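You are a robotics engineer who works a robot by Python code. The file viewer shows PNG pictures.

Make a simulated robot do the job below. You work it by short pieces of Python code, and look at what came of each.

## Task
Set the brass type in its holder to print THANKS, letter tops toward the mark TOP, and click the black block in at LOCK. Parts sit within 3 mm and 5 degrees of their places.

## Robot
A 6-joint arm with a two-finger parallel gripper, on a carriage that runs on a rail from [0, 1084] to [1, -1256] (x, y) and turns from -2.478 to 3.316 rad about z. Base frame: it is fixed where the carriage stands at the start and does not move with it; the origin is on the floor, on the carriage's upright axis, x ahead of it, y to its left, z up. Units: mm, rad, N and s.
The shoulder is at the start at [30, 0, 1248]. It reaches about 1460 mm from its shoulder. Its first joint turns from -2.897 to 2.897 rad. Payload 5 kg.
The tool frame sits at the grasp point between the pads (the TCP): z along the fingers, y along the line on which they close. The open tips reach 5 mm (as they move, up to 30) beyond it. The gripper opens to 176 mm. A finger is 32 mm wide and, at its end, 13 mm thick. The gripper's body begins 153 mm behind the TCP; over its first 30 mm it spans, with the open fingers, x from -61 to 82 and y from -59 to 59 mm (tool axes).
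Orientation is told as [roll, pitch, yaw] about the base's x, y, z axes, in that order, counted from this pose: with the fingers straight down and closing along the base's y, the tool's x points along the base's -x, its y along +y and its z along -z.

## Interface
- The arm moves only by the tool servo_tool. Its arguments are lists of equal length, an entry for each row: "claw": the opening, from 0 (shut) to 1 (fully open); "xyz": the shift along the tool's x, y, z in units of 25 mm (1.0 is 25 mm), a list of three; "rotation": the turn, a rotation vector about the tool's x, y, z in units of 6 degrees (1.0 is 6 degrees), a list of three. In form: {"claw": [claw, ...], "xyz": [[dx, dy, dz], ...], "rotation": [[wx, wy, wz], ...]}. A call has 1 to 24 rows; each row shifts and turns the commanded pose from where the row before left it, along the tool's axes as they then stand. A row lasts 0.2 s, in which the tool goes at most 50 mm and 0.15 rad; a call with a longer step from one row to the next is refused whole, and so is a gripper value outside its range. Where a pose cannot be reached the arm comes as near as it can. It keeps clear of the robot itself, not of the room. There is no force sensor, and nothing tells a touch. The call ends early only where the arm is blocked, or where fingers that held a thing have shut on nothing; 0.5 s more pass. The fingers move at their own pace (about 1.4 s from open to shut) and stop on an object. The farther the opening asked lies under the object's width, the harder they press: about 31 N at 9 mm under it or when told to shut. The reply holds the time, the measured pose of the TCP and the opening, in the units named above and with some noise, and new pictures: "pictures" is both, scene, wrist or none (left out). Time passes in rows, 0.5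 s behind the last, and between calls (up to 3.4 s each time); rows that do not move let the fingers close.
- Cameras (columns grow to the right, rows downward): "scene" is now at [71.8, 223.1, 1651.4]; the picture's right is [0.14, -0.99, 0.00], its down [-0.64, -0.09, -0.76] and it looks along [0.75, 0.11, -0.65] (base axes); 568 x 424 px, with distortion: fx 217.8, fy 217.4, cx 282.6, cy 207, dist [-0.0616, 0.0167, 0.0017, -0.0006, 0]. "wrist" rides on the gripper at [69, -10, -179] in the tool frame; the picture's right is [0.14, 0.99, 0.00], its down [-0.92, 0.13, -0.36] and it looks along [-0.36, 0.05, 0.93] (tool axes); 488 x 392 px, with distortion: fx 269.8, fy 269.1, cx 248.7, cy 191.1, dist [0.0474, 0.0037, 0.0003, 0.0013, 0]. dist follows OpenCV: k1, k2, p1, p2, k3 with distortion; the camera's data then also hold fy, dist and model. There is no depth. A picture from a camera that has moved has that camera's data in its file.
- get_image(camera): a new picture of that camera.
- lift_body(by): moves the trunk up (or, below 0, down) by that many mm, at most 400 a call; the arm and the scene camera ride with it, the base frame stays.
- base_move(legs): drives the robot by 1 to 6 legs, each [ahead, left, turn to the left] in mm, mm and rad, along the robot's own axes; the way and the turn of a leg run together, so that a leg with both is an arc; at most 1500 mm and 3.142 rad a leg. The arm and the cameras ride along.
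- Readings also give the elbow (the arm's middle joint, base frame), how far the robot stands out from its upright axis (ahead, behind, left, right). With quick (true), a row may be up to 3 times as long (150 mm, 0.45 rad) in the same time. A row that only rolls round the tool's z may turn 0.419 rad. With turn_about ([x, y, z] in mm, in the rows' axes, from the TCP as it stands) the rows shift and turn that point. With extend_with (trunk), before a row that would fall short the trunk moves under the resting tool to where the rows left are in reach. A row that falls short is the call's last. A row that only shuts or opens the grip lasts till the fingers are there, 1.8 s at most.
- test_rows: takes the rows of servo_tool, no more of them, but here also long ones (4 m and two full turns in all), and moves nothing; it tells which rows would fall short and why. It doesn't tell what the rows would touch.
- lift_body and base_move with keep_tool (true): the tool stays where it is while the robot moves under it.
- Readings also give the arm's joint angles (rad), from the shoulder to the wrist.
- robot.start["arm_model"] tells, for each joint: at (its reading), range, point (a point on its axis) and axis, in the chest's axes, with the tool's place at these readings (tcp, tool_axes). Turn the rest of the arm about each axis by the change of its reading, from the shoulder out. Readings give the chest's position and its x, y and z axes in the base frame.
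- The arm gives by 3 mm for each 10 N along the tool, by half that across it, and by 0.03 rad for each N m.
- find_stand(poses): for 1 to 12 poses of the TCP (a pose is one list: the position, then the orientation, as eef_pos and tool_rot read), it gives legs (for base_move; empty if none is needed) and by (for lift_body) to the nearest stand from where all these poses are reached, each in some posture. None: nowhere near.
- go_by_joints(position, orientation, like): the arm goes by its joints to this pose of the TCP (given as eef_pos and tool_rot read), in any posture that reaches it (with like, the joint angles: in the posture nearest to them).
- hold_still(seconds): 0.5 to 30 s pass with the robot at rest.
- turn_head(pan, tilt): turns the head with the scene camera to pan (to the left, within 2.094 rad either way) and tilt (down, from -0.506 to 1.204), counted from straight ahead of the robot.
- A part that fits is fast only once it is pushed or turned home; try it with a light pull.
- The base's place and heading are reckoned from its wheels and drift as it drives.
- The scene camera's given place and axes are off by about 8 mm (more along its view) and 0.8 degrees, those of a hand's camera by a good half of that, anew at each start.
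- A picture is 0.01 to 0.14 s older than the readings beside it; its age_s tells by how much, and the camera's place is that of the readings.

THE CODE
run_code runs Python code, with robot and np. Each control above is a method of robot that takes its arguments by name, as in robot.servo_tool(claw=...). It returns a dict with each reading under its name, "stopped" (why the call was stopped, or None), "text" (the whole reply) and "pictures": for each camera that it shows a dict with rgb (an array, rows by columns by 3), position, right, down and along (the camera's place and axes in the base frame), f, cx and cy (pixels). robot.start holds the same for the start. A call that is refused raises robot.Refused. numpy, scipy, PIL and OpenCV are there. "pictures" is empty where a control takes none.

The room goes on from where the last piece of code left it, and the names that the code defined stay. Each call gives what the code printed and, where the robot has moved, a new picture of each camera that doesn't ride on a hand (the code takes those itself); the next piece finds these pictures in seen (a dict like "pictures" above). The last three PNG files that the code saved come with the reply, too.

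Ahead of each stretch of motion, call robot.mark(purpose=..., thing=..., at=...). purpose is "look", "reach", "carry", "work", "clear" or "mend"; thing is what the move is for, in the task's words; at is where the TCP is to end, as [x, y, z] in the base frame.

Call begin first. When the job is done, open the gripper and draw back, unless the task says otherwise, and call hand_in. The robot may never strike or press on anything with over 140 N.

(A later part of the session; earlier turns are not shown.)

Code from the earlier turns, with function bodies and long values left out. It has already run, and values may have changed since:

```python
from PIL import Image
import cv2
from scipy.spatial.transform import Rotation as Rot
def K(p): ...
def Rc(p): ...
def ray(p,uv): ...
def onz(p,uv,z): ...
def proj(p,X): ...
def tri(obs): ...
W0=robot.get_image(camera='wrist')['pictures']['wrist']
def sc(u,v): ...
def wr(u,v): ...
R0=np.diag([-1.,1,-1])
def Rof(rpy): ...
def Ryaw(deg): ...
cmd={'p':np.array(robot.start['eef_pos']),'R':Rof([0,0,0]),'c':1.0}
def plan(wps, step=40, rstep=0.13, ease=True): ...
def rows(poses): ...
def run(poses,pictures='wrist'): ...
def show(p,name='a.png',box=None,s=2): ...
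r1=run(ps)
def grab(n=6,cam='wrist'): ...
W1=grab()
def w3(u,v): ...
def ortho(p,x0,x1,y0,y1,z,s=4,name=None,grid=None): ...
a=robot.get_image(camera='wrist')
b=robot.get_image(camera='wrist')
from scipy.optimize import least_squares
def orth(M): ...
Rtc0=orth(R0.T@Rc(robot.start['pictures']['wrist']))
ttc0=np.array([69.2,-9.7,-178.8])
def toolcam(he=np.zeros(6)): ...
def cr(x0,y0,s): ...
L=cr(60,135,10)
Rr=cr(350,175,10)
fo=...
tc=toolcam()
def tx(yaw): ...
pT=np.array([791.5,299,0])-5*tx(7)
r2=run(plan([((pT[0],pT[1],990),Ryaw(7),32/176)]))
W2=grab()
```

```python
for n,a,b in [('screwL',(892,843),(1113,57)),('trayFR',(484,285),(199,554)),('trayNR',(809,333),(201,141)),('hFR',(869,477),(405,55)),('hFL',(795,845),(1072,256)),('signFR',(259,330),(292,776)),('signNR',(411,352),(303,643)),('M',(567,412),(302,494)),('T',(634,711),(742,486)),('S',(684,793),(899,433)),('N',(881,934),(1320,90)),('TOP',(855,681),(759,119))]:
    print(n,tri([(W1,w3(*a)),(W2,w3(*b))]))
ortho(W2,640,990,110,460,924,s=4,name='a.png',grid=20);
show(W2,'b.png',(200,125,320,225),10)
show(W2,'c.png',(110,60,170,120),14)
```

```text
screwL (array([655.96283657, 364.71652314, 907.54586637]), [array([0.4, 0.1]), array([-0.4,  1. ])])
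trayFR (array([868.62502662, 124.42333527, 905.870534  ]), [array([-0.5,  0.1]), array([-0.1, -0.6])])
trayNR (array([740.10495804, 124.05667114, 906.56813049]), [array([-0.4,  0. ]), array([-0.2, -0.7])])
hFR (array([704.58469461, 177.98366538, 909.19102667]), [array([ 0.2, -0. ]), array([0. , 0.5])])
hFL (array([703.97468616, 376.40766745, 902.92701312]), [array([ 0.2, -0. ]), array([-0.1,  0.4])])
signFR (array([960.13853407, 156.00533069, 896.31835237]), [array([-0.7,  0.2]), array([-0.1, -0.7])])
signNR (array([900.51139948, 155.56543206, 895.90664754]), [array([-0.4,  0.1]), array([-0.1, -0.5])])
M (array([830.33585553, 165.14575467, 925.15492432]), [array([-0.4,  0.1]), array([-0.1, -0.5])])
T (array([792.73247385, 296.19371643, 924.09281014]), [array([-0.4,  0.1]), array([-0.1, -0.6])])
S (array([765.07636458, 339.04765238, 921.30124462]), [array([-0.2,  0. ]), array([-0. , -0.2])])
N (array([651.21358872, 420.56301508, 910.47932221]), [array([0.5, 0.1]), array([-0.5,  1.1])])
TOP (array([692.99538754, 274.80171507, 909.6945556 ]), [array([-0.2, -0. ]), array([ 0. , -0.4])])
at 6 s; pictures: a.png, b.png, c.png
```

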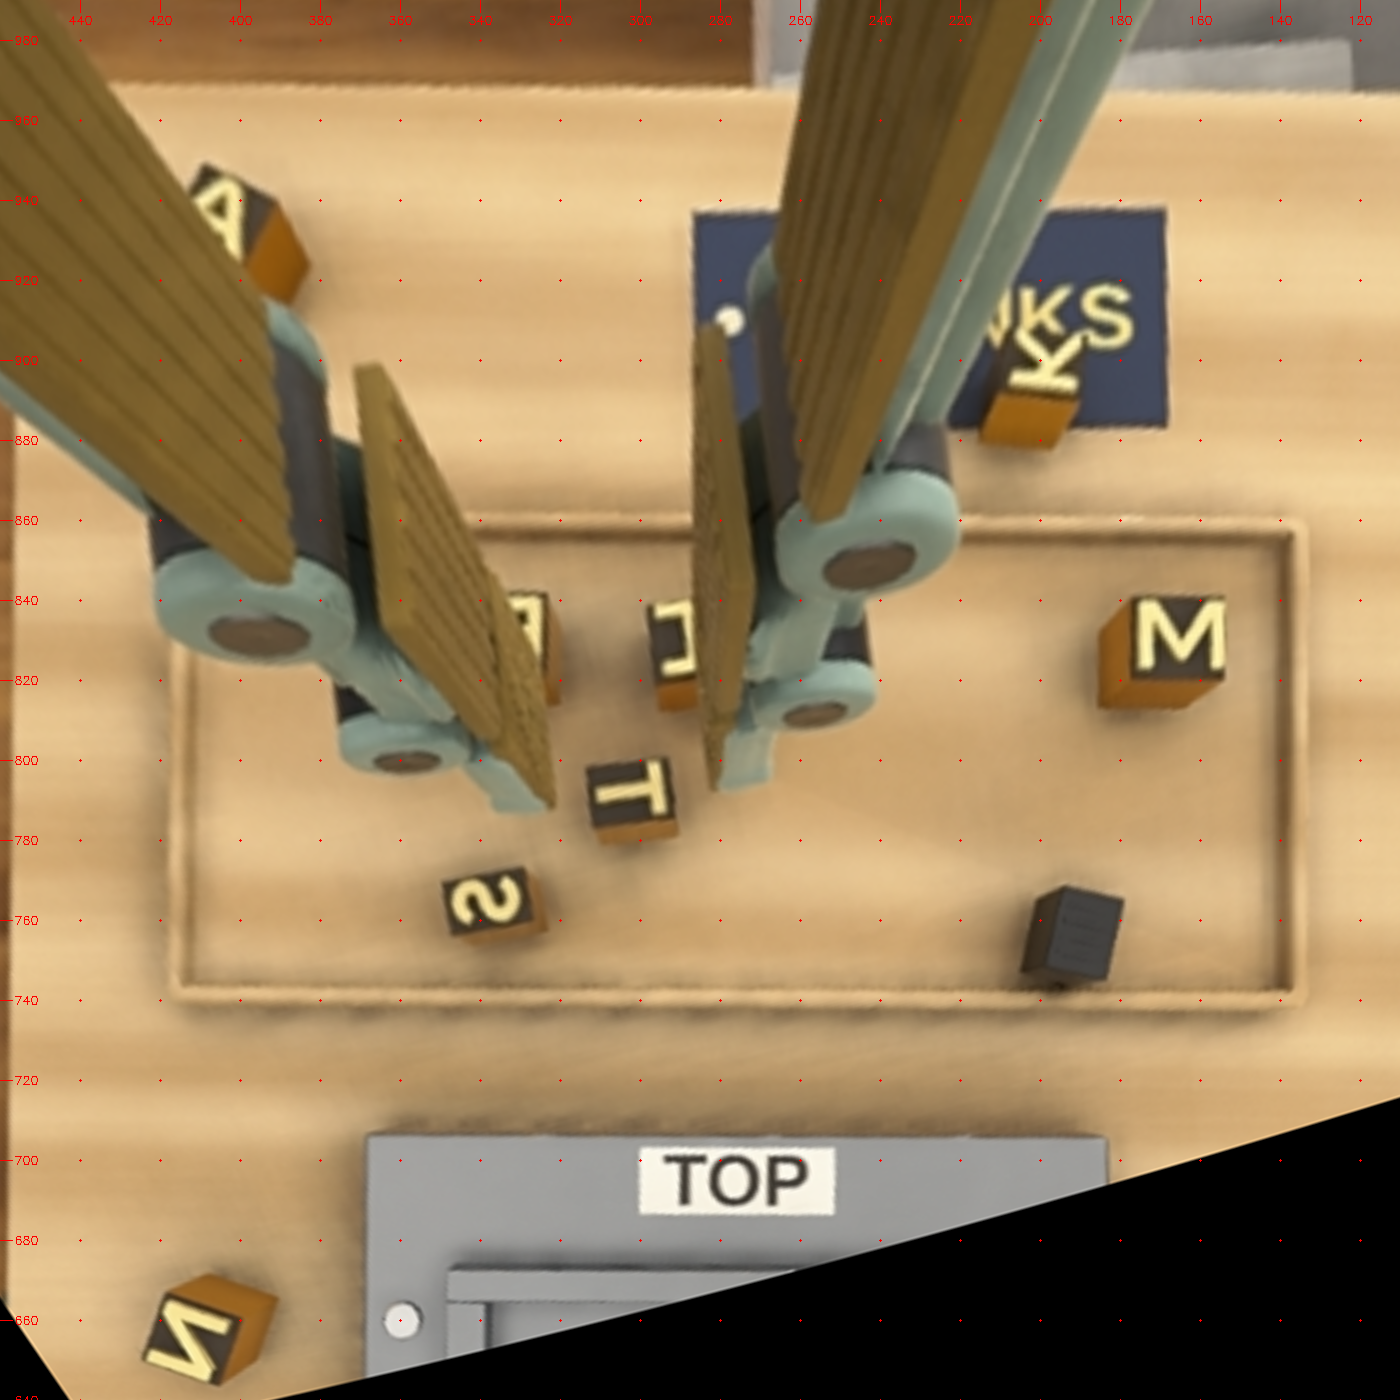

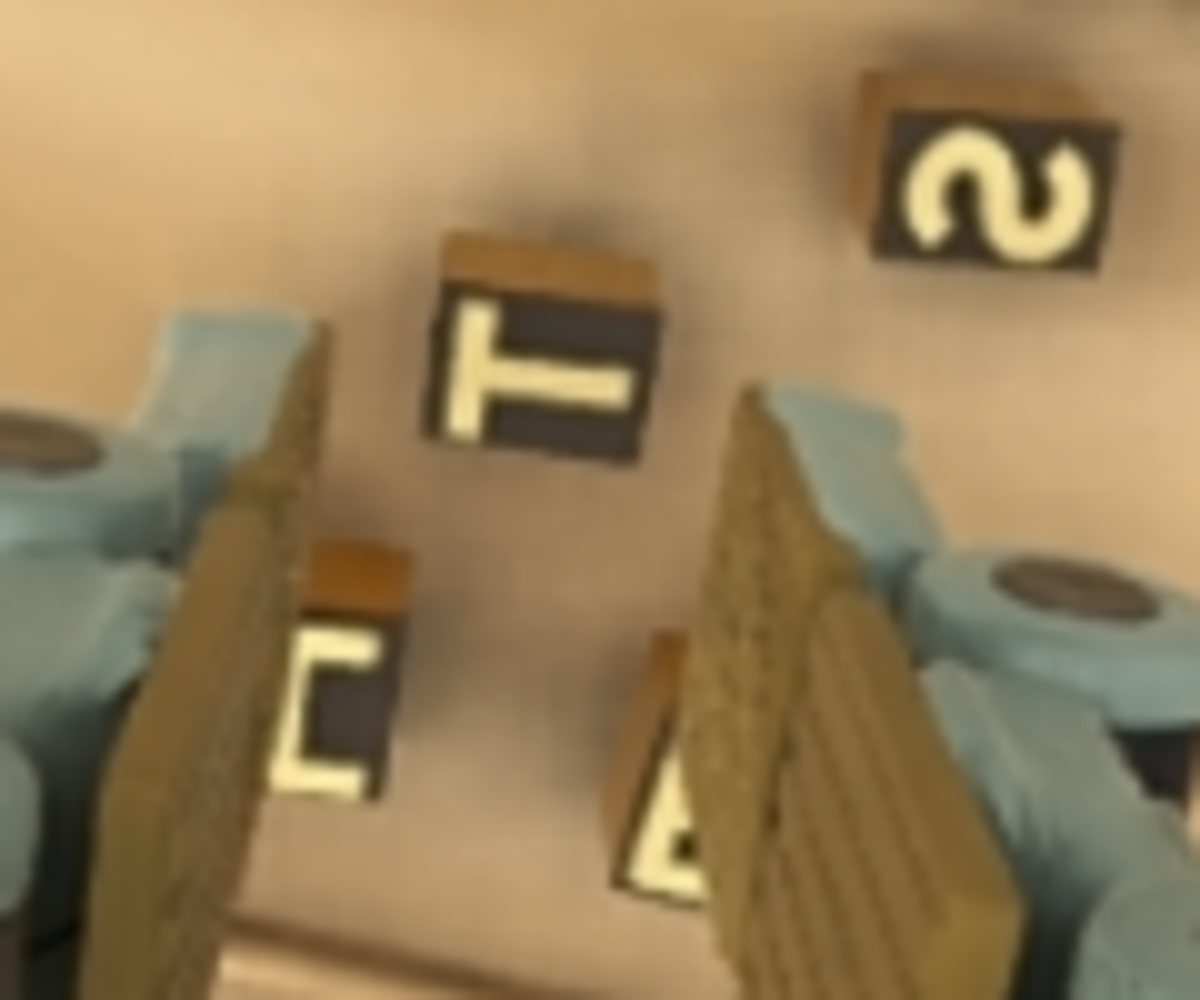

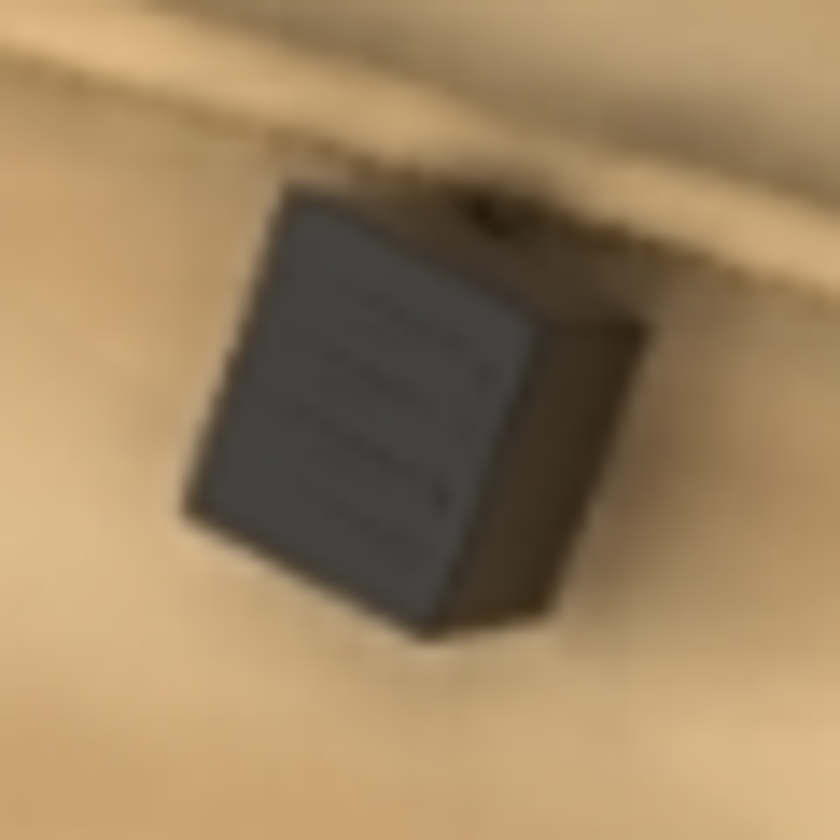

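```python
def toolpose(p):
    R=orth(Rc(p))@Rtc0.T;return p['position']-R@ttc0,R
def rpy(R): return np.degrees(Rot.from_matrix(R@R0.T).as_euler('xyz'))
for W,r in((W0,robot.start),(W1,r1),(W2,r2)):
    t,R=toolpose(W);print(t.round(1),rpy(R).round(2),r['eef_pos'],np.degrees(r['tool_rot']).round(2),W['position'],r['pictures']['wrist']['position'])
def corr(p,he,dv=np.zeros(6)):
    t,R=toolpose(p);t=t+dv[:3];R=Rot.from_rotvec(dv[3:]).as_matrix()@R
    q=dict(p);q['position']=t+R@(ttc0+he[:3]);q['right'],q['down'],q['along']=(R@Rot.from_rotvec(he[3:]).as_matrix()@Rtc0).T
    return q
pts={'screwL':(None,{1:w3(892,843),2:w3(1113,57)}),'trayFR':('rim',{1:w3(484,285),2:w3(199,554)}),'trayNR':('rim',{0:wr(950,474),1:w3(809,333),2:w3(201,141)}),
'trayNL':('rim',{1:w3(716,912),2:w3(1174,420)}),
'hFR':('pl',{1:w3(869,477),2:w3(405,55)}),'hFL':('pl',{1:w3(795,845),2:w3(1072,256)}),'signFR':('tb',{0:wr(888,655),1:w3(259,330),2:w3(292,776)}),'signNR':('tb',{1:w3(411,352),2:w3(303,643)}),
'M':('ty',{1:w3(567,412),2:w3(302,494)}),'S':('ty',{1:w3(684,793),2:w3(899,433)}),'N':(None,{1:w3(881,934),2:w3(1320,90)}),'TOP':('pl',{1:w3(855,681),2:w3(759,119)}),
'g1':('g',{0:wr(902,280),1:w3(1321,67)}),'g2':('g',{0:wr(853,394),1:w3(1039,30)})}
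V=[W0,W1,W2];names=list(pts);groups=['rim','pl','tb','ty','g']
X0=np.array([tri([(V[i],uv) for i,uv in pts[n][1].items()])[0] for n in names])
C=cr(200,125,10)
def res(x):
    he=x[:6];g=dict(zip(groups,x[6:11]));f=x[11:16];X=x[16:].reshape(-1,3);cs=[corr(v,he) for v in V];o=[he[:3]/4,he[3:]/0.008]
    for n,P in zip(names,X):
        for i,uv in pts[n][1].items(): o.append((proj(cs[i],P)-uv)/0.4)
        if pts[n][0]: o.append([(P[2]-g[pts[n][0]])/0.2])
    tc=toolcam(he)
    for (y,uv),sx,z in zip(fo,[1,-1]*4,[f[1],f[1],f[2],f[2]]*2): o.append((proj(tc,[sx*f[0],y,z])-uv)/1.0)
    o.append((proj(tc,[f[0],-f[4],f[3]])-C(330,322))/0.5);o.append((proj(tc,[f[0],f[4],f[3]])-C(745,385))/0.5)
    return np.concatenate(o)
sol=least_squares(res,np.r_[np.zeros(6),906,908,898,924,906,15.5,4,-38,28,16,X0.ravel()],x_scale='jac')
x=sol.x;sd=np.sqrt(np.diag(np.linalg.inv(sol.jac.T@sol.jac)))
np.set_printoptions(suppress=True,linewidth=150)
print(sol.cost,x[:16].round(4),sd[:16].round(4));HE=x[:6]
for n,P in zip(names,x[16:].reshape(-1,3)):print(n,P.round(1))
```

```text
[ 612.7 -298.1 1160.6] [0. 0. 0.] [612.6, -298.7, 1159.8] [0. 0. 0.] [ 543.5 -307.8 1339.4] [ 543.5 -307.8 1339.4]
[ 759.   170.1 1065.3] [ 0.37  0.13 89.97] [758.8, 170.3, 1066.0] [ 0.23  0.29 89.95] [ 769.8  101.3 1244.2] [ 769.8  101.3 1244.2]
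[796.8 299.1 992.2] [0.   0.05 6.87] [797.1, 299.1, 989.4] [-0.11  0.06  6.93] [ 729.4  281.2 1171.1] [ 729.4  281.2 1171.1]
35.90637867573144 [  0.4327  -2.225   -0.4959  -0.0023  -0.0053  -0.0035 909.184  914.3012 902.5239 929.1269 906.8608  15.4922   2.8335 -39.1706  28.9155  16.6577] [0.3914 0.3171 3.9944 0.0009 0.0014 0.0008 4.0525 4.1293 4.0904 4.113  4.0486 0.2408 4.0582 4.0231 4.2844 0.3011]
screwL [658.6 360.3 916.4]
trayFR [869.  125.4 909.3]
trayNR [741.7 124.4 909.1]
trayNL [741.4 423.4 909.2]
hFR [706.4 178.3 914.3]
hFL [705.7 370.8 914.3]
signFR [957.8 157.6 902.6]
signNR [899.2 156.9 902.5]
M [830.7 165.7 929.1]
S [765.3 336.  929.1]
N [654.3 413.4 921.2]
TOP [694.9 273.5 914.3]
g1 [580.2  14.6 906.9]
g2 [679.2  15.6 906.8]
at 6 s; pictures: none, as the robot has not moved
```

```python
print(r2['text'])
am=robot.start['arm_model']
def fk(q,chest):
    T=np.eye(4)
    for i in range(7):
        a=np.array(am['axis'][i]);
        if np.linalg.norm(a)<.5: continue
        R=Rot.from_rotvec(a/np.linalg.norm(a)*(q[i]-am['at'][i])).as_matrix();pt=np.array(am['point'][i])
        M=np.eye(4);M[:3,:3]=R;M[:3,3]=pt-R@pt;T=T@M
    return T[:3,:3]@am['tcp']+T[:3,3]+chest,T[:3,:3]@np.array(am['tool_axes']).T
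for r in (robot.start,r1,r2):
    t,R=fk(r['joint angles'],r['chest position']);print(t.round(1),rpy(orth(R)).round(2))
r=robot.hold_still(seconds=0.5);print(r['eef_pos'],r['tool_rot'],r['width'],r['joint angles'])
p=robot.get_image(camera='wrist')['pictures']['wrist'];print(p['position'],p['along'],W2['along'])
def mosaic(items,name,s=10):
    ims=[Image.fromarray(p['rgb']).crop(b).resize(((b[2]-b[0])*s,(b[3]-b[1])*s),Image.BICUBIC) for p,b in items]
    M=Image.new('RGB',(sum(i.width for i in ims),max(i.height for i in ims)));x=0
    for i in ims: M.paste(i,(x,0));x+=i.width
    M.save(name)
mosaic([(W1,(270,280,320,330)),(W2,(400,5,465,60))],'a.png',12)
```

```text
time_s: 6.1
eef_pos: [797.1, 299.1, 989.4]
tool_rot: [-0.002, 0.001, 0.121]
width: 31.8
joint angles: [-0.372, 0.803, 0.0, 1.676, 0.0, 0.665, 0.25]
elbow: [497.2, 181.7, 1665.6]
joints allow a turn about the tool's z of: [2.618, -3.142]
trunk travel left (down, up): [-215.0, 135.0]
robot x, y, heading: [-2.3, -0.4, 0.001]
stands out: [867.0, 247.0, 1314.0, 1486.0]
chest position: [0.5, 0.0, 1248.4]
chest axes: [[1.0, -0.0001, -0.0001], [0.0001, 1.0, 0.0002], [0.0001, -0.0002, 1.0]]
head pan, tilt: [0.143, 0.705]
[ 612.7 -299.2 1161.3] [ 0.01  0.02 -0.  ]
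[ 759.1  170.1 1065.8] [ 0.33  0.19 90.03]
[797.  299.1 991. ] [-0.03  0.13  6.99]
[796.3, 298.1, 989.9] [-0.002, -0.001, 0.123] 31.8 [-0.372, 0.801, 0.0, 1.677, 0.002, 0.663, 0.25]
[ 728.3  282.1 1170.5] [ 0.3489  0.0937 -0.9325] [ 0.3483  0.092  -0.9329]
at 7 s; pictures: scene, a.png
```

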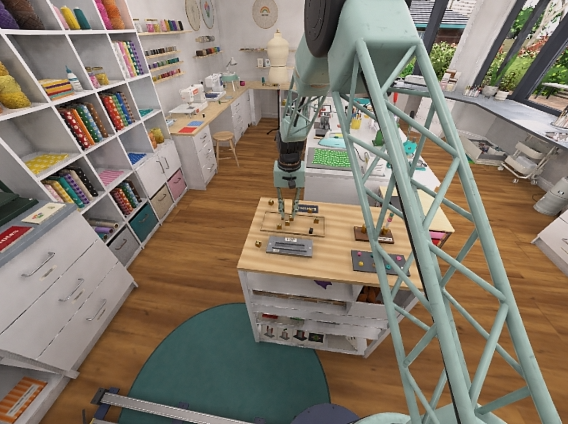

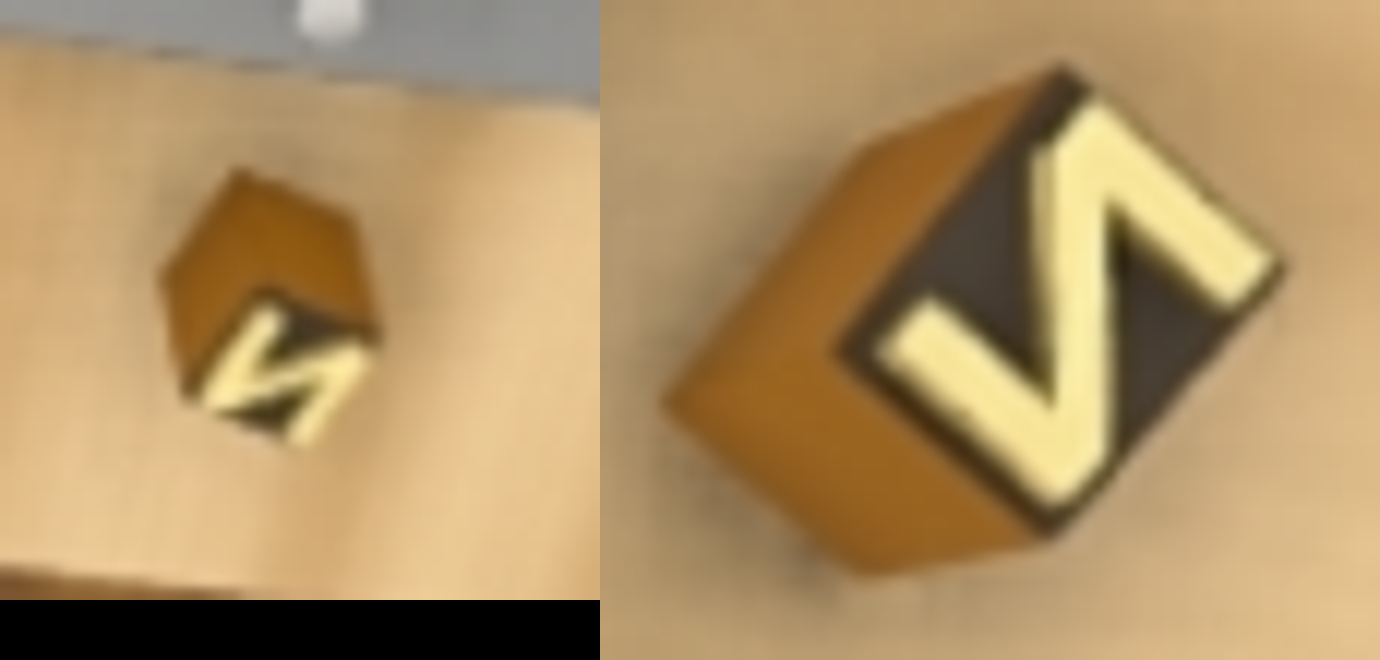

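```python
c1,c2=corr(W1,HE),corr(W2,HE)
a=ortho(c1,610,720,165,385,922,s=7,grid=10);b=ortho(c2,640,720,165,385,922,s=7,grid=10)
Image.fromarray(np.vstack([a,b])).save('a.png')
a=ortho(c1,610,720,165,385,914.3,s=7,grid=10);b=ortho(c2,640,720,165,385,914.3,s=7,grid=10)
Image.fromarray(np.vstack([a,b])).save('b.png')
G=dict(T=(792,298),H=(829,283),A=(934,401),N=(654,412),K=(901,197),S=(765,335),B=(757,187))
Image.fromarray(np.vstack([np.hstack([ortho(c,x-20,x+20,y-20,y+20,927 if n in 'THSB' else 924,s=5,grid=10) for n,(x,y) in G.items()]) for c in (c1,c2)])).save('c.png')
```

```text
at 7 s; pictures: a.png, b.png, c.png
```

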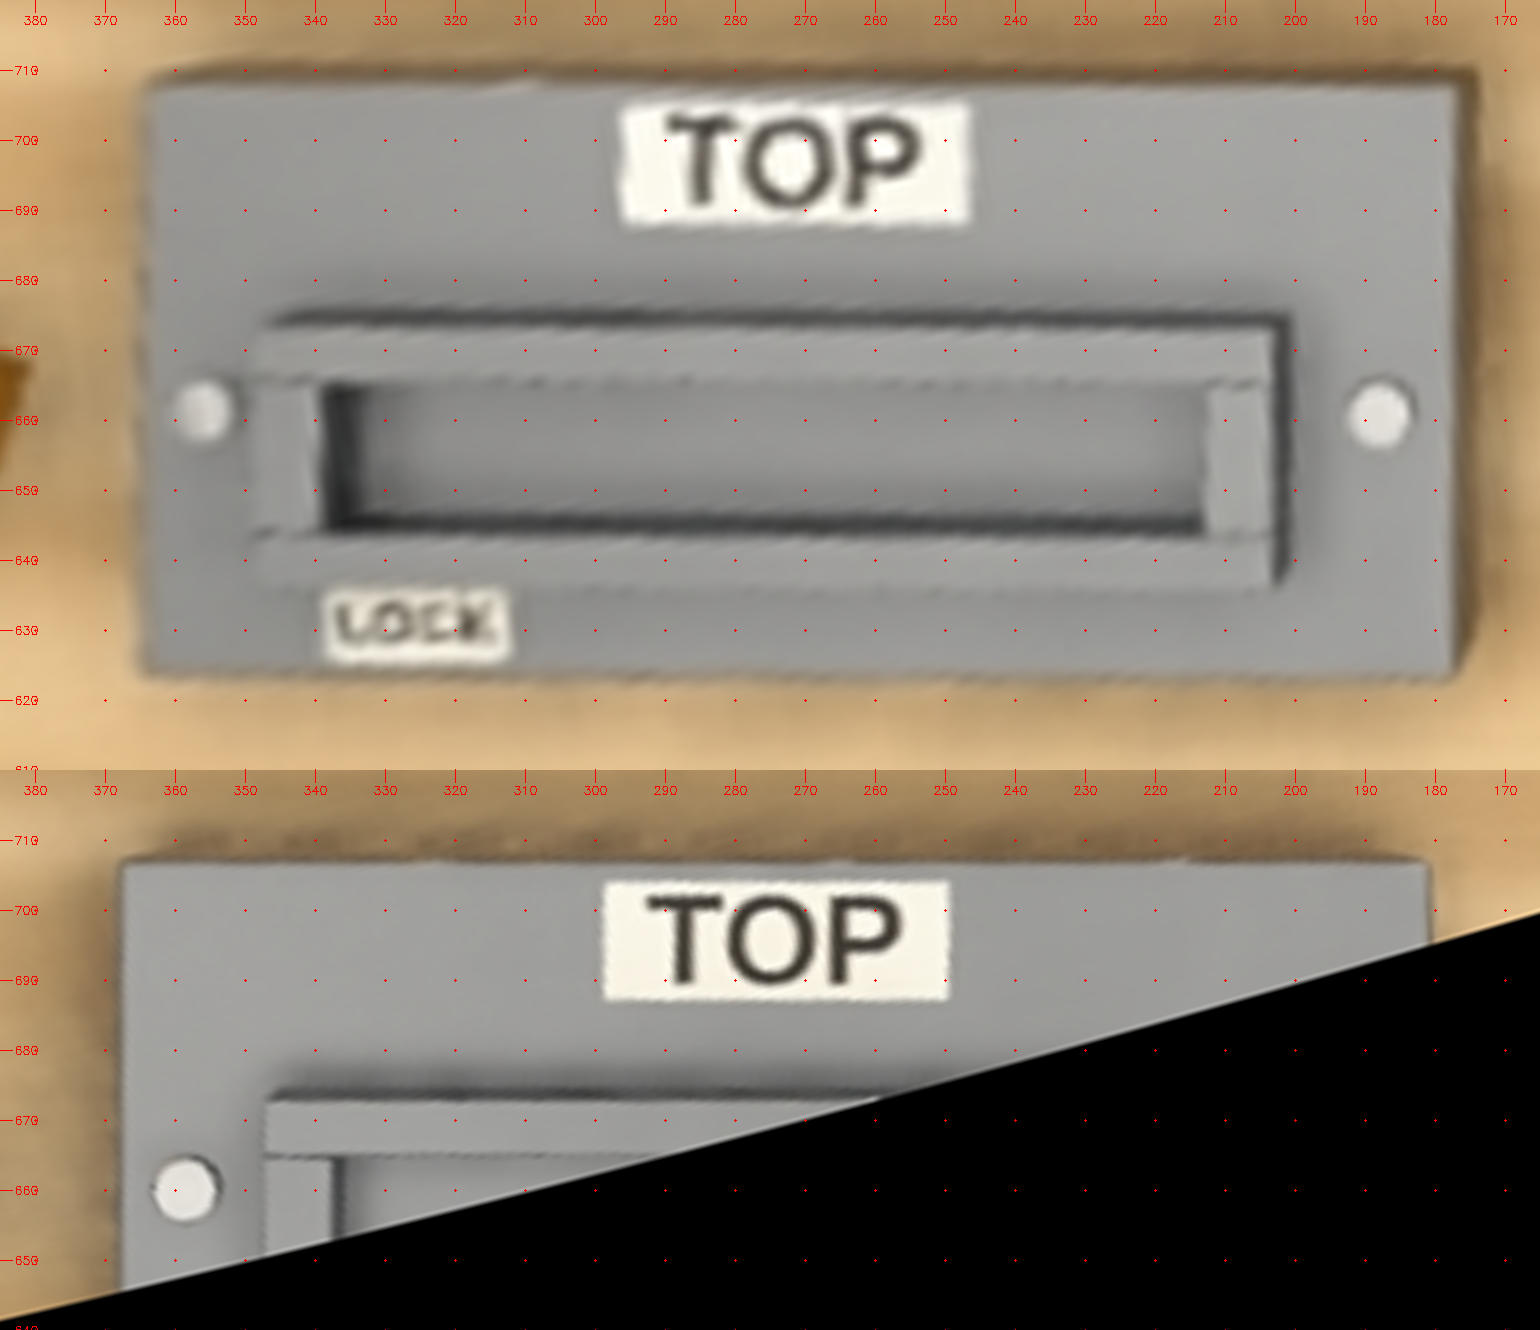

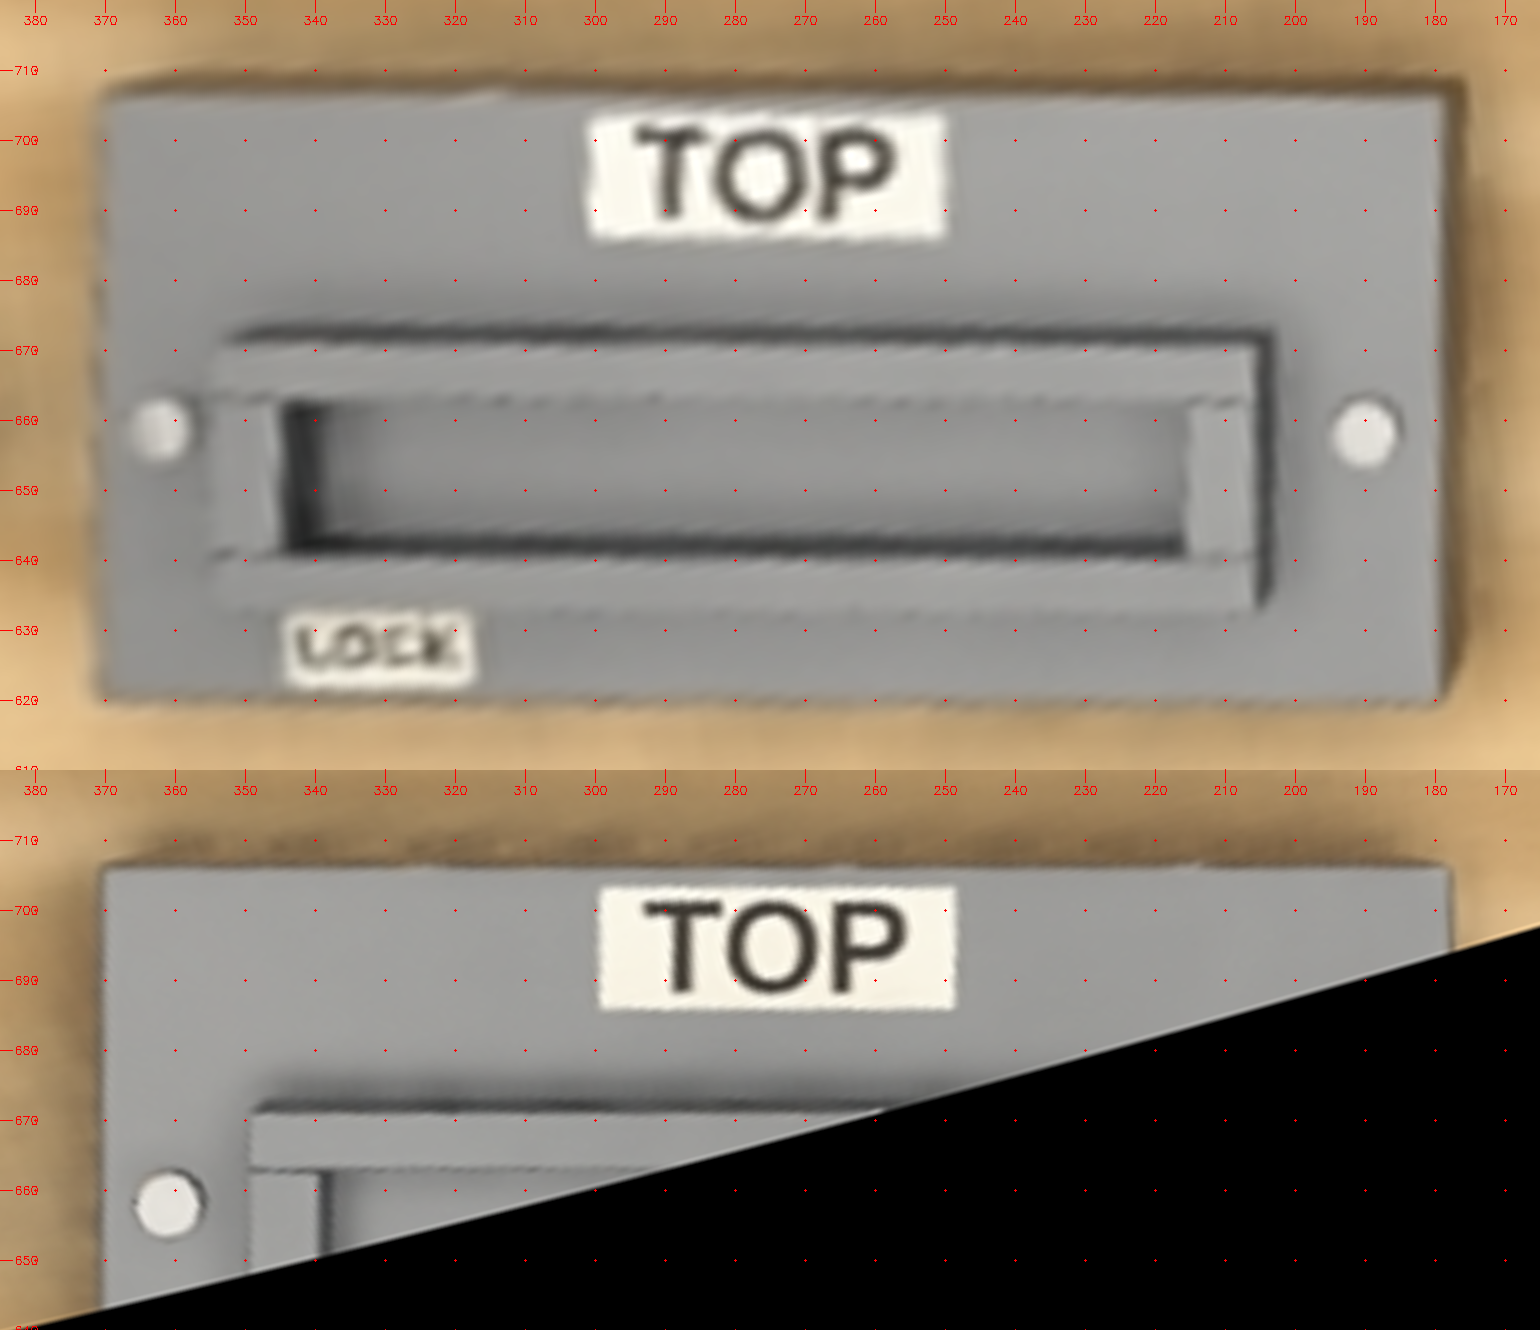

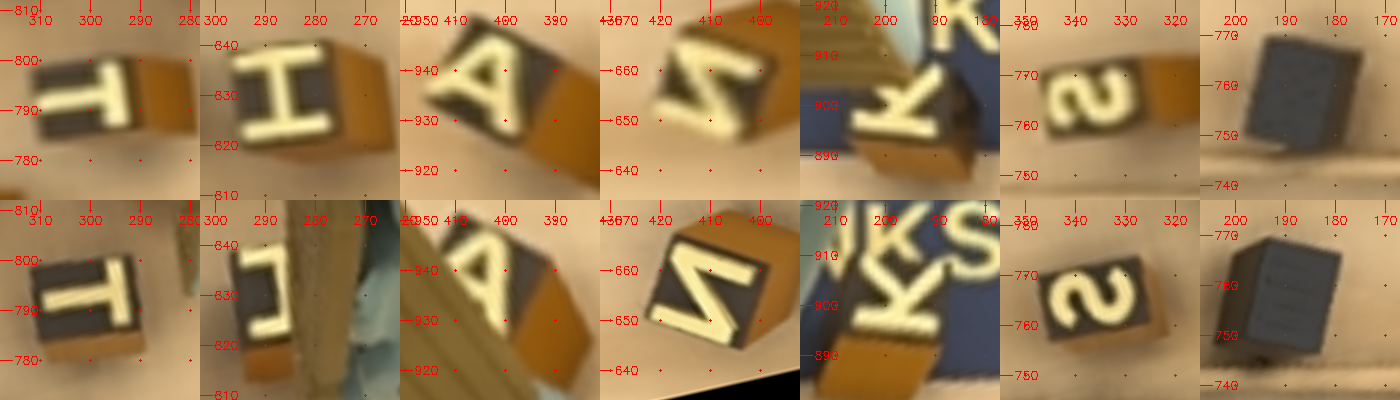

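```python
from scipy.ndimage import map_coordinates
P={};PR={}
def par(n,v,s=None):
    P[n]=float(v);PR[n]=(float(v),s if s else 10.)
for i in range(6): par('he%d'%i,0,3 if i<3 else .008);P['he%d'%i]=HE[i]
for n,v in dict(zt=902.5,zp=913.5,zr=921.5,zs=916,hx=654.3,hy=274.3,sl=63,sw=11,ol=73,ow=19,px0=-35,px1=52,pl=96.3,tx0=31.7,tx1=49.2,tl=25.5,lx0=-32.7,lx1=-22,ly0=43,ly1=70,scx=3.8,scy=85.5,sr=4.5,gx0=899,gx1=958,gy0=157,gy1=285,h=22.5,B=20.7,fl=2.5,hB=22,BB=20.7,fw=15.5,fz2=-39,fo=16.5).items(): par(n,v,5)
par('fz1',4.5,1.0);par('fz3',29.5,1.0)
par('hyaw',0,.05);par('gyaw',0,.05)
TY={'T':(792.7,300,-81,15),'H':(830.8,285.5,-82,20),'A':(936.5,403,-30,19),'N':(655.5,410,-112,19),'K':(902,198,-96,17),'S':(765.4,335.8,-78,14),'M':(830.7,165.7,0,23),'Q':(758.5,188,-15,14.5)}
for n,(x_,y_,a,w) in TY.items():
    par(n+'_x',x_,4);par(n+'_y',y_,4);par(n+'_a',np.radians(a),.1);par(n+'_w',w,1.5)
def rz(a): c,s=np.cos(a),np.sin(a);return np.array([[c,-s,0],[s,c,0],[0,0,1]])
def rect(x0,x1,y0,y1,z): return np.array([[x1,y0,z],[x1,y1,z],[x0,y1,z],[x0,y0,z]])  # ccw; edges: +x,+y,-x,-y
def boxedges(E,n,top,bot):
    for i in range(4):
        E[n+'.t%d'%i]=(top[i],top[(i+1)%4]);E[n+'.b%d'%i]=(bot[i],bot[(i+1)%4]);E[n+'.v%d'%i]=(top[i],bot[i])
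def model(P):
    E={};R=rz(P['hyaw']);o=np.array([P['hx'],P['hy'],0])
    def add(n,c):
        for i in range(len(c)): E[n+'.%d'%i]=(c[i],c[(i+1)%len(c)])
    add('slot',rect(-P['sw'],P['sw'],-P['sl'],P['sl'],P['zr'])@R.T+o)
    add('rail',rect(-P['ow'],P['ow'],-P['ol'],P['ol'],P['zr'])@R.T+o)
    add('plate',rect(P['px0'],P['px1'],-P['pl'],P['pl'],P['zp'])@R.T+o)
    add('top',rect(P['tx0'],P['tx1'],-P['tl'],P['tl'],P['zp']+.2)@R.T+o)
    add('lock',rect(P['lx0'],P['lx1'],P['ly0'],P['ly1'],P['zp']+.2)@R.T+o)
    an=np.arange(8)*np.pi/4
    for s,n in((1,'scl'),(-1,'scr')): add(n,np.c_[P['scx']+P['sr']*np.cos(an),s*P['scy']+P['sr']*np.sin(an),np.full(8,P['zs'])]@R.T+o)
    g=np.array([930,220,0]);add('sign',(rect(P['gx0'],P['gx1'],P['gy0'],P['gy1'],P['zt']+.3)-g)@rz(P['gyaw']).T+g)
    for n in TY:
        z0=P['zt']+(P['fl'] if n in 'THSMQ' else 0);h,B=(P['hB'],P['BB']) if n=='Q' else (P['h'],P['B'])
        b=rect(-B/2,B/2,-P[n+'_w']/2,P[n+'_w']/2,z0)@rz(P[n+'_a']).T+[P[n+'_x'],P[n+'_y'],0]
        boxedges(E,n,b+[0,0,h],b)
    return E
def mk(polys):
    m=np.zeros((392*3,488*3),np.uint8)
    for q in polys: cv2.fillPoly(m,[np.array(q,np.int32)],1)
    m=cv2.dilate(m,np.ones((15,15),np.uint8))[1::3,1::3];m[:4]=1;m[360:]=1;m[:,:4]=1;m[:,-4:]=1;return m
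MO=mk([[(0,575),(85,520),(85,475),(320,445),(380,450),(388,585),(270,660),(75,830),(75,1176),(0,1176)],[(1130,555),(1190,565),(1400,660),(1464,700),(1464,1176),(1380,1176),(1380,985),(1088,675)]])
LF=np.array([(645,467),(700,470),(695,560),(635,780),(580,820),(425,1120),(80,1135),(480,680),(468,600),(552,570),(552,500),(640,495)]);RF=np.array([(822,488),(872,497),(885,538),(970,560),(965,635),(1065,675),(1045,770),(1350,1176),(1030,1176),(885,830),(848,805),(803,600)])
MN=mk([LF,RF]);MH=mk([LF,RF,LF+[24,3],RF-[24,3]])
VW=[]
def addview(W,r,mask,objs,usecmd=True):
    t1,R1=toolpose(W);t2,R2=np.array(r['eef_pos']),Rof(r['tool_rot']);t3,R3=fk(r['joint angles'],r['chest position'])
    t=(t1-[0,0,.8]+t2+t3-[0,0,.8])/3;R=orth(R1+.5*R2+R3)
    i=len(VW)
    for k in range(6): par('v%d_%d'%(i,k),0,.45 if k<3 else .001)
    VW.append(dict(W=W,t=t,R=R,mask=mask,objs=objs,pts=[],M=[],cmd=cmd['p'].copy(),r=r));return i
def he(P): return np.array([P['he%d'%k] for k in range(6)])
def vpose(P,i):
    v=VW[i];d=np.array([P['v%d_%d'%(i,k)] for k in range(6)]);return v['t']+d[:3],Rot.from_rotvec(d[3:]).as_matrix()@v['R']
def vcam(P,i):
    t,R=vpose(P,i);h=he(P);q=dict(VW[i]['W']);q['position']=t+R@(ttc0+h[:3]);q['right'],q['down'],q['along']=(R@Rot.from_rotvec(h[3:]).as_matrix()@Rtc0).T;return q
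def pj(p,X):
    Q=(X-p['position'])@Rc(p);a=Q[:,0]/Q[:,2];b=Q[:,1]/Q[:,2];k1,k2,p1,p2,k3=p['dist'];r2=a*a+b*b;f=1+k1*r2+k2*r2*r2
    return np.c_[p['f']*(a*f+2*p1*a*b+p2*(r2+2*a*a))+p['cx'],p['fy']*(b*f+p1*(r2+2*b*b)+2*p2*a*b)+p['cy']]
from scipy.ndimage import spline_filter
LUM=np.array([.33,.34,.33]);CH=np.array([1,0,-1.9])/1.5;BL=np.array([0,.3,.7]);GR=np.array([-.7,0,1.])
def edge_spec(n,E,c):
    # weights such that the value rises from inside (left of edge direction) to outside; None: skip
    o,k=n.split('.');A,B=E[n];d=B-A
    def facing(e):
        A,B=E[e];d=B-A;nn=np.array([d[1],-d[0],0]);v=c['position']-(A+B)/2;return nn@v/np.linalg.norm(nn)/np.linalg.norm(v)
    if o in('top','lock','scl','scr'): return -LUM,1
    if o=='sign': return LUM,1
    if o=='plate': return -GR,.7
    if o=='rail': return (-LUM,.7) if facing(n)>.12 else None
    if o=='slot': return (LUM,.7) if facing(n)<-.12 else None
    j=int(k[1]);f=facing(o+'.t%d'%j)
    if k[0]=='t':
        if o[0]=='Q': return (LUM,1) if f<-.02 else None
        if f>.1: return CH,1
        if f<-.02 and f>-.25: return LUM,.6
        return None
    if k[0]=='b': return (BL,.7) if f>.12 else None
    f0=facing(o+'.t%d'%((j-1)%4))
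    if f>.1 and f0<0: return BL,.7
    if f0>.1 and f<0: return -BL,.7
    return None
def measure(i,rng=2.5):
    v=VW[i];c=vcam(P,i);E=model(P);M=[]
    if 'sp' not in v: v['sp']=[spline_filter(v['W']['rgb'][:,:,k].astype(float)) for k in range(3)]
    offs=np.arange(-rng-.25,rng+.26,.125)
    for n,(A,B) in E.items():
        if n.split('.')[0] not in v['objs'] or n in v.get('skip',()): continue
        sp=edge_spec(n,E,c)
        if sp is None: continue
        if min((A-c['position'])@c['along'],(B-c['position'])@c['along'])<50: continue
        a,b=pj(c,np.array([A,B]));Lp=np.linalg.norm(b-a)
        if Lp>600: continue
        if n[:2]=='sc': m=.35
        elif Lp<5: continue
        else: m=1.8/Lp
        ns=int(np.ceil(Lp/(7 if Lp<40 else 12)));ts=np.linspace(m,1-m,ns+1)
        for t0,t1 in zip(ts[:-1],ts[1:]):
            tt=np.linspace(t0,t1,9);uv=pj(c,A+tt[:,None]*(B-A));ui=uv.round().astype(int)
            if ui.min()<0 or ui[:,0].max()>487 or ui[:,1].max()>391 or v['mask'][ui[:,1],ui[:,0]].any(): continue
            d=uv[-1]-uv[0];d/=np.linalg.norm(d);nn=np.array([-d[1],d[0]])
            g=uv[:,None,:]+offs[None,:,None]*nn
            pr=sum(w*map_coordinates(v['sp'][k],[g[...,1],g[...,0]],order=3,prefilter=False,mode='nearest').mean(0) for k,w in enumerate(sp[0]))
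            gr=np.gradient(pr)/.125;j=np.argmax(gr)
            if j<2 or j>len(gr)-3 or gr[j]<5: continue
            lo=j;hi=j
            while lo>0 and gr[lo-1]>gr[j]*.5: lo-=1
            while hi<len(gr)-1 and gr[hi+1]>gr[j]*.5: hi+=1
            w=gr[lo:hi+1]-gr[j]*.5;off=(w*offs[lo:hi+1]).sum()/w.sum()
            M.append((n,(t0+t1)/2,uv[4]+off*nn,nn,sp[1]))
    v['M']=M;v['Ma']=[np.array([m[k] for m in M]) for k in range(1,5)]
def extra(P):
    tc=toolcam(he(P));X=[[sx*P['fw'],y,z] for (y,uv),sx,z in zip(fo,[1,-1]*4,[P['fz1'],P['fz1'],P['fz2'],P['fz2']]*2)]+[[P['fw'],-P['fo'],P['fz3']],[P['fw'],P['fo'],P['fz3']]]
    return ((pj(tc,np.array(X))-np.array([uv for y,uv in fo]+[C(330,322),C(745,385)]))/np.array([1.]*8+[.4]*2)[:,None]).ravel()
def vres(P,E,i):
    v=VW[i]
    if not v['M']: return np.zeros(0)
    AB=np.array([E[m[0]] for m in v['M']]);t,uv,nn,w=v['Ma']
    return ((pj(vcam(P,i),AB[:,0]+t[:,None]*(AB[:,1]-AB[:,0]))-uv)*nn).sum(1)*w/.25
SD={}
def solve(views,free=None):
    free=free or [k for k in P if not(k[0]=='v' and int(k[1:].split('_')[0]) not in views)]
    m0=np.array([PR[k][0] for k in free]);s0=np.array([PR[k][1] for k in free])
    def f(x):
        Q=dict(P);Q.update(zip(free,m0+x*s0));E=model(Q)
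        r=np.concatenate([vres(Q,E,i) for i in views]);r=np.sign(r)*np.sqrt(2.25*np.log1p(r*r/2.25))
        return np.r_[r,extra(Q),x]
    s=least_squares(f,(np.array([P[k] for k in free])-m0)/s0,max_nfev=12)
    P.update(zip(free,m0+s.x*s0));SD.update(zip(free,s0*np.sqrt(np.diag(np.linalg.inv(s.jac.T@s.jac)))))
    return s.cost,len(s.fun)
def fit(views,free=None,rngs=(3,2,1.5)):
    for g in rngs:
        for i in views: measure(i,g)
        c=solve(views,free)
    E=model(P);print('cost',c,[(len(VW[i]['M']),round(float(np.median(np.abs(vres(P,E,i))))*.25,2)) for i in views])
def overlay(i,box,name,s=8,E=None,meas=True):
    c=vcam(P,i);im=np.array(Image.fromarray(c['rgb']).crop(box).resize(((box[2]-box[0])*s,(box[3]-box[1])*s),Image.BICUBIC))
    cv=lambda uv:((uv-box[:2]+.5)*s-.5)
    for n,(A,B) in (E or model(P)).items():
        if E or (n.split('.')[0] in VW[i]['objs'] and (n.split('.')[1][0] not in 'bv' or any(m[0]==n for m in VW[i]['M']))):
            cv2.polylines(im,[(cv(pj(c,A+np.linspace(0,1,10)[:,None]*(B-A)))*16).clip(-1e6,1e6).astype(np.int32)],False,(0,255,255),1,cv2.LINE_AA,4)
    if meas:
        for m in VW[i]['M']: cv2.circle(im,tuple(int(round(q)) for q in cv(m[2])),2,(255,0,0),-1)
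    Image.fromarray(im).save(name)
HOLD=['slot','rail','plate','top','lock','scl','scr']
addview(W1,r1,MO,HOLD+['sign']+list('THANSMQ'));addview(W2,r2,MN,HOLD+['sign']+list('THANKSMQ'))
import time;t_=time.time()
fit([0,1]);print(time.time()-t_)
def pp(keys=None): print('; '.join('%s %.2f(%.2f)'%((k,np.degrees(P[k]),np.degrees(SD.get(k,0))) if PR[k][1]<.2 else (k,P[k],SD.get(k,0))) for k in (keys or P)))
pp()
overlay(0,(80,100,370,330),'a.png',5);overlay(1,(80,0,470,290),'b.png',4)
```

```text
cost (np.float64(98.43422291284976), 485) [(194, 0.08), (182, 0.08)]
2.309277057647705
he0 0.10(0.34); he1 -1.53(0.48); he2 1.16(0.92); he3 0.05(0.11); he4 -0.31(0.08); he5 -0.33(0.13); zt 899.33(1.29); zp 913.92(1.21); zr 922.82(1.39); zs 915.85(1.21); hx 655.25(1.65); hy 273.95(0.54); sl 62.66(0.38); sw 10.62(1.61); ol 71.89(0.40); ow 18.88(1.59); px0 -34.27(1.60); px1 51.62(1.59); pl 95.22(0.33); tx0 31.61(1.59); tx1 48.85(1.59); tl 25.11(0.11); lx0 -32.58(1.61); lx1 -21.92(1.60); ly0 41.59(0.38); ly1 68.60(0.43); scx 4.38(1.59); scy 85.23(0.29); sr 4.55(0.07); gx0 898.65(0.56); gx1 958.72(0.74); gy0 157.52(0.53); gy1 286.98(0.57); h 24.33(0.22); B 20.38(0.16); fl 5.71(0.46); hB 20.57(0.65); BB 20.42(0.25); fw 15.43(0.22); fz2 -37.71(0.96); fo 16.56(0.24); fz1 4.30(0.82); fz3 29.46(0.87); hyaw 0.06(0.14); gyaw 0.77(0.20); T_x 792.12(0.43); T_y 300.95(0.49); T_a -80.66(1.15); T_w 14.43(0.32); H_x 830.16(0.46); H_y 286.01(0.48); H_a -82.74(1.36); H_w 19.10(0.34); A_x 937.15(0.91); A_y 403.39(1.01); A_a -27.82(2.38); A_w 18.99(1.47); N_x 655.99(0.73); N_y 410.23(0.90); N_a -109.00(0.73); N_w 17.84(0.28); K_x 902.15(0.74); K_y 198.18(0.50); K_a -95.85(1.55); K_w 16.25(0.98); S_x 765.34(0.44); S_y 335.69(0.57); S_a -78.00(1.12); S_w 12.58(0.22); M_x 830.66(0.43); M_y 166.80(0.40); M_a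 0.00(0.91); M_w 22.24(0.22); Q_x 758.53(0.39); Q_y 188.91(0.38); Q_a -12.60(0.78); Q_w 15.45(0.27); v0_0 -0.00(0.38); v0_1 -0.17(0.41); v0_2 -0.29(0.37); v0_3 0.03(0.05); v0_4 0.01(0.05); v0_5 0.07(0.04); v1_0 -0.01(0.37); v1_1 0.10(0.40); v1_2 0.30(0.36); v1_3 -0.00(0.05); v1_4 0.02(0.05); v1_5 -0.07(0.04)
at 7 s; pictures: a.png, b.png
```

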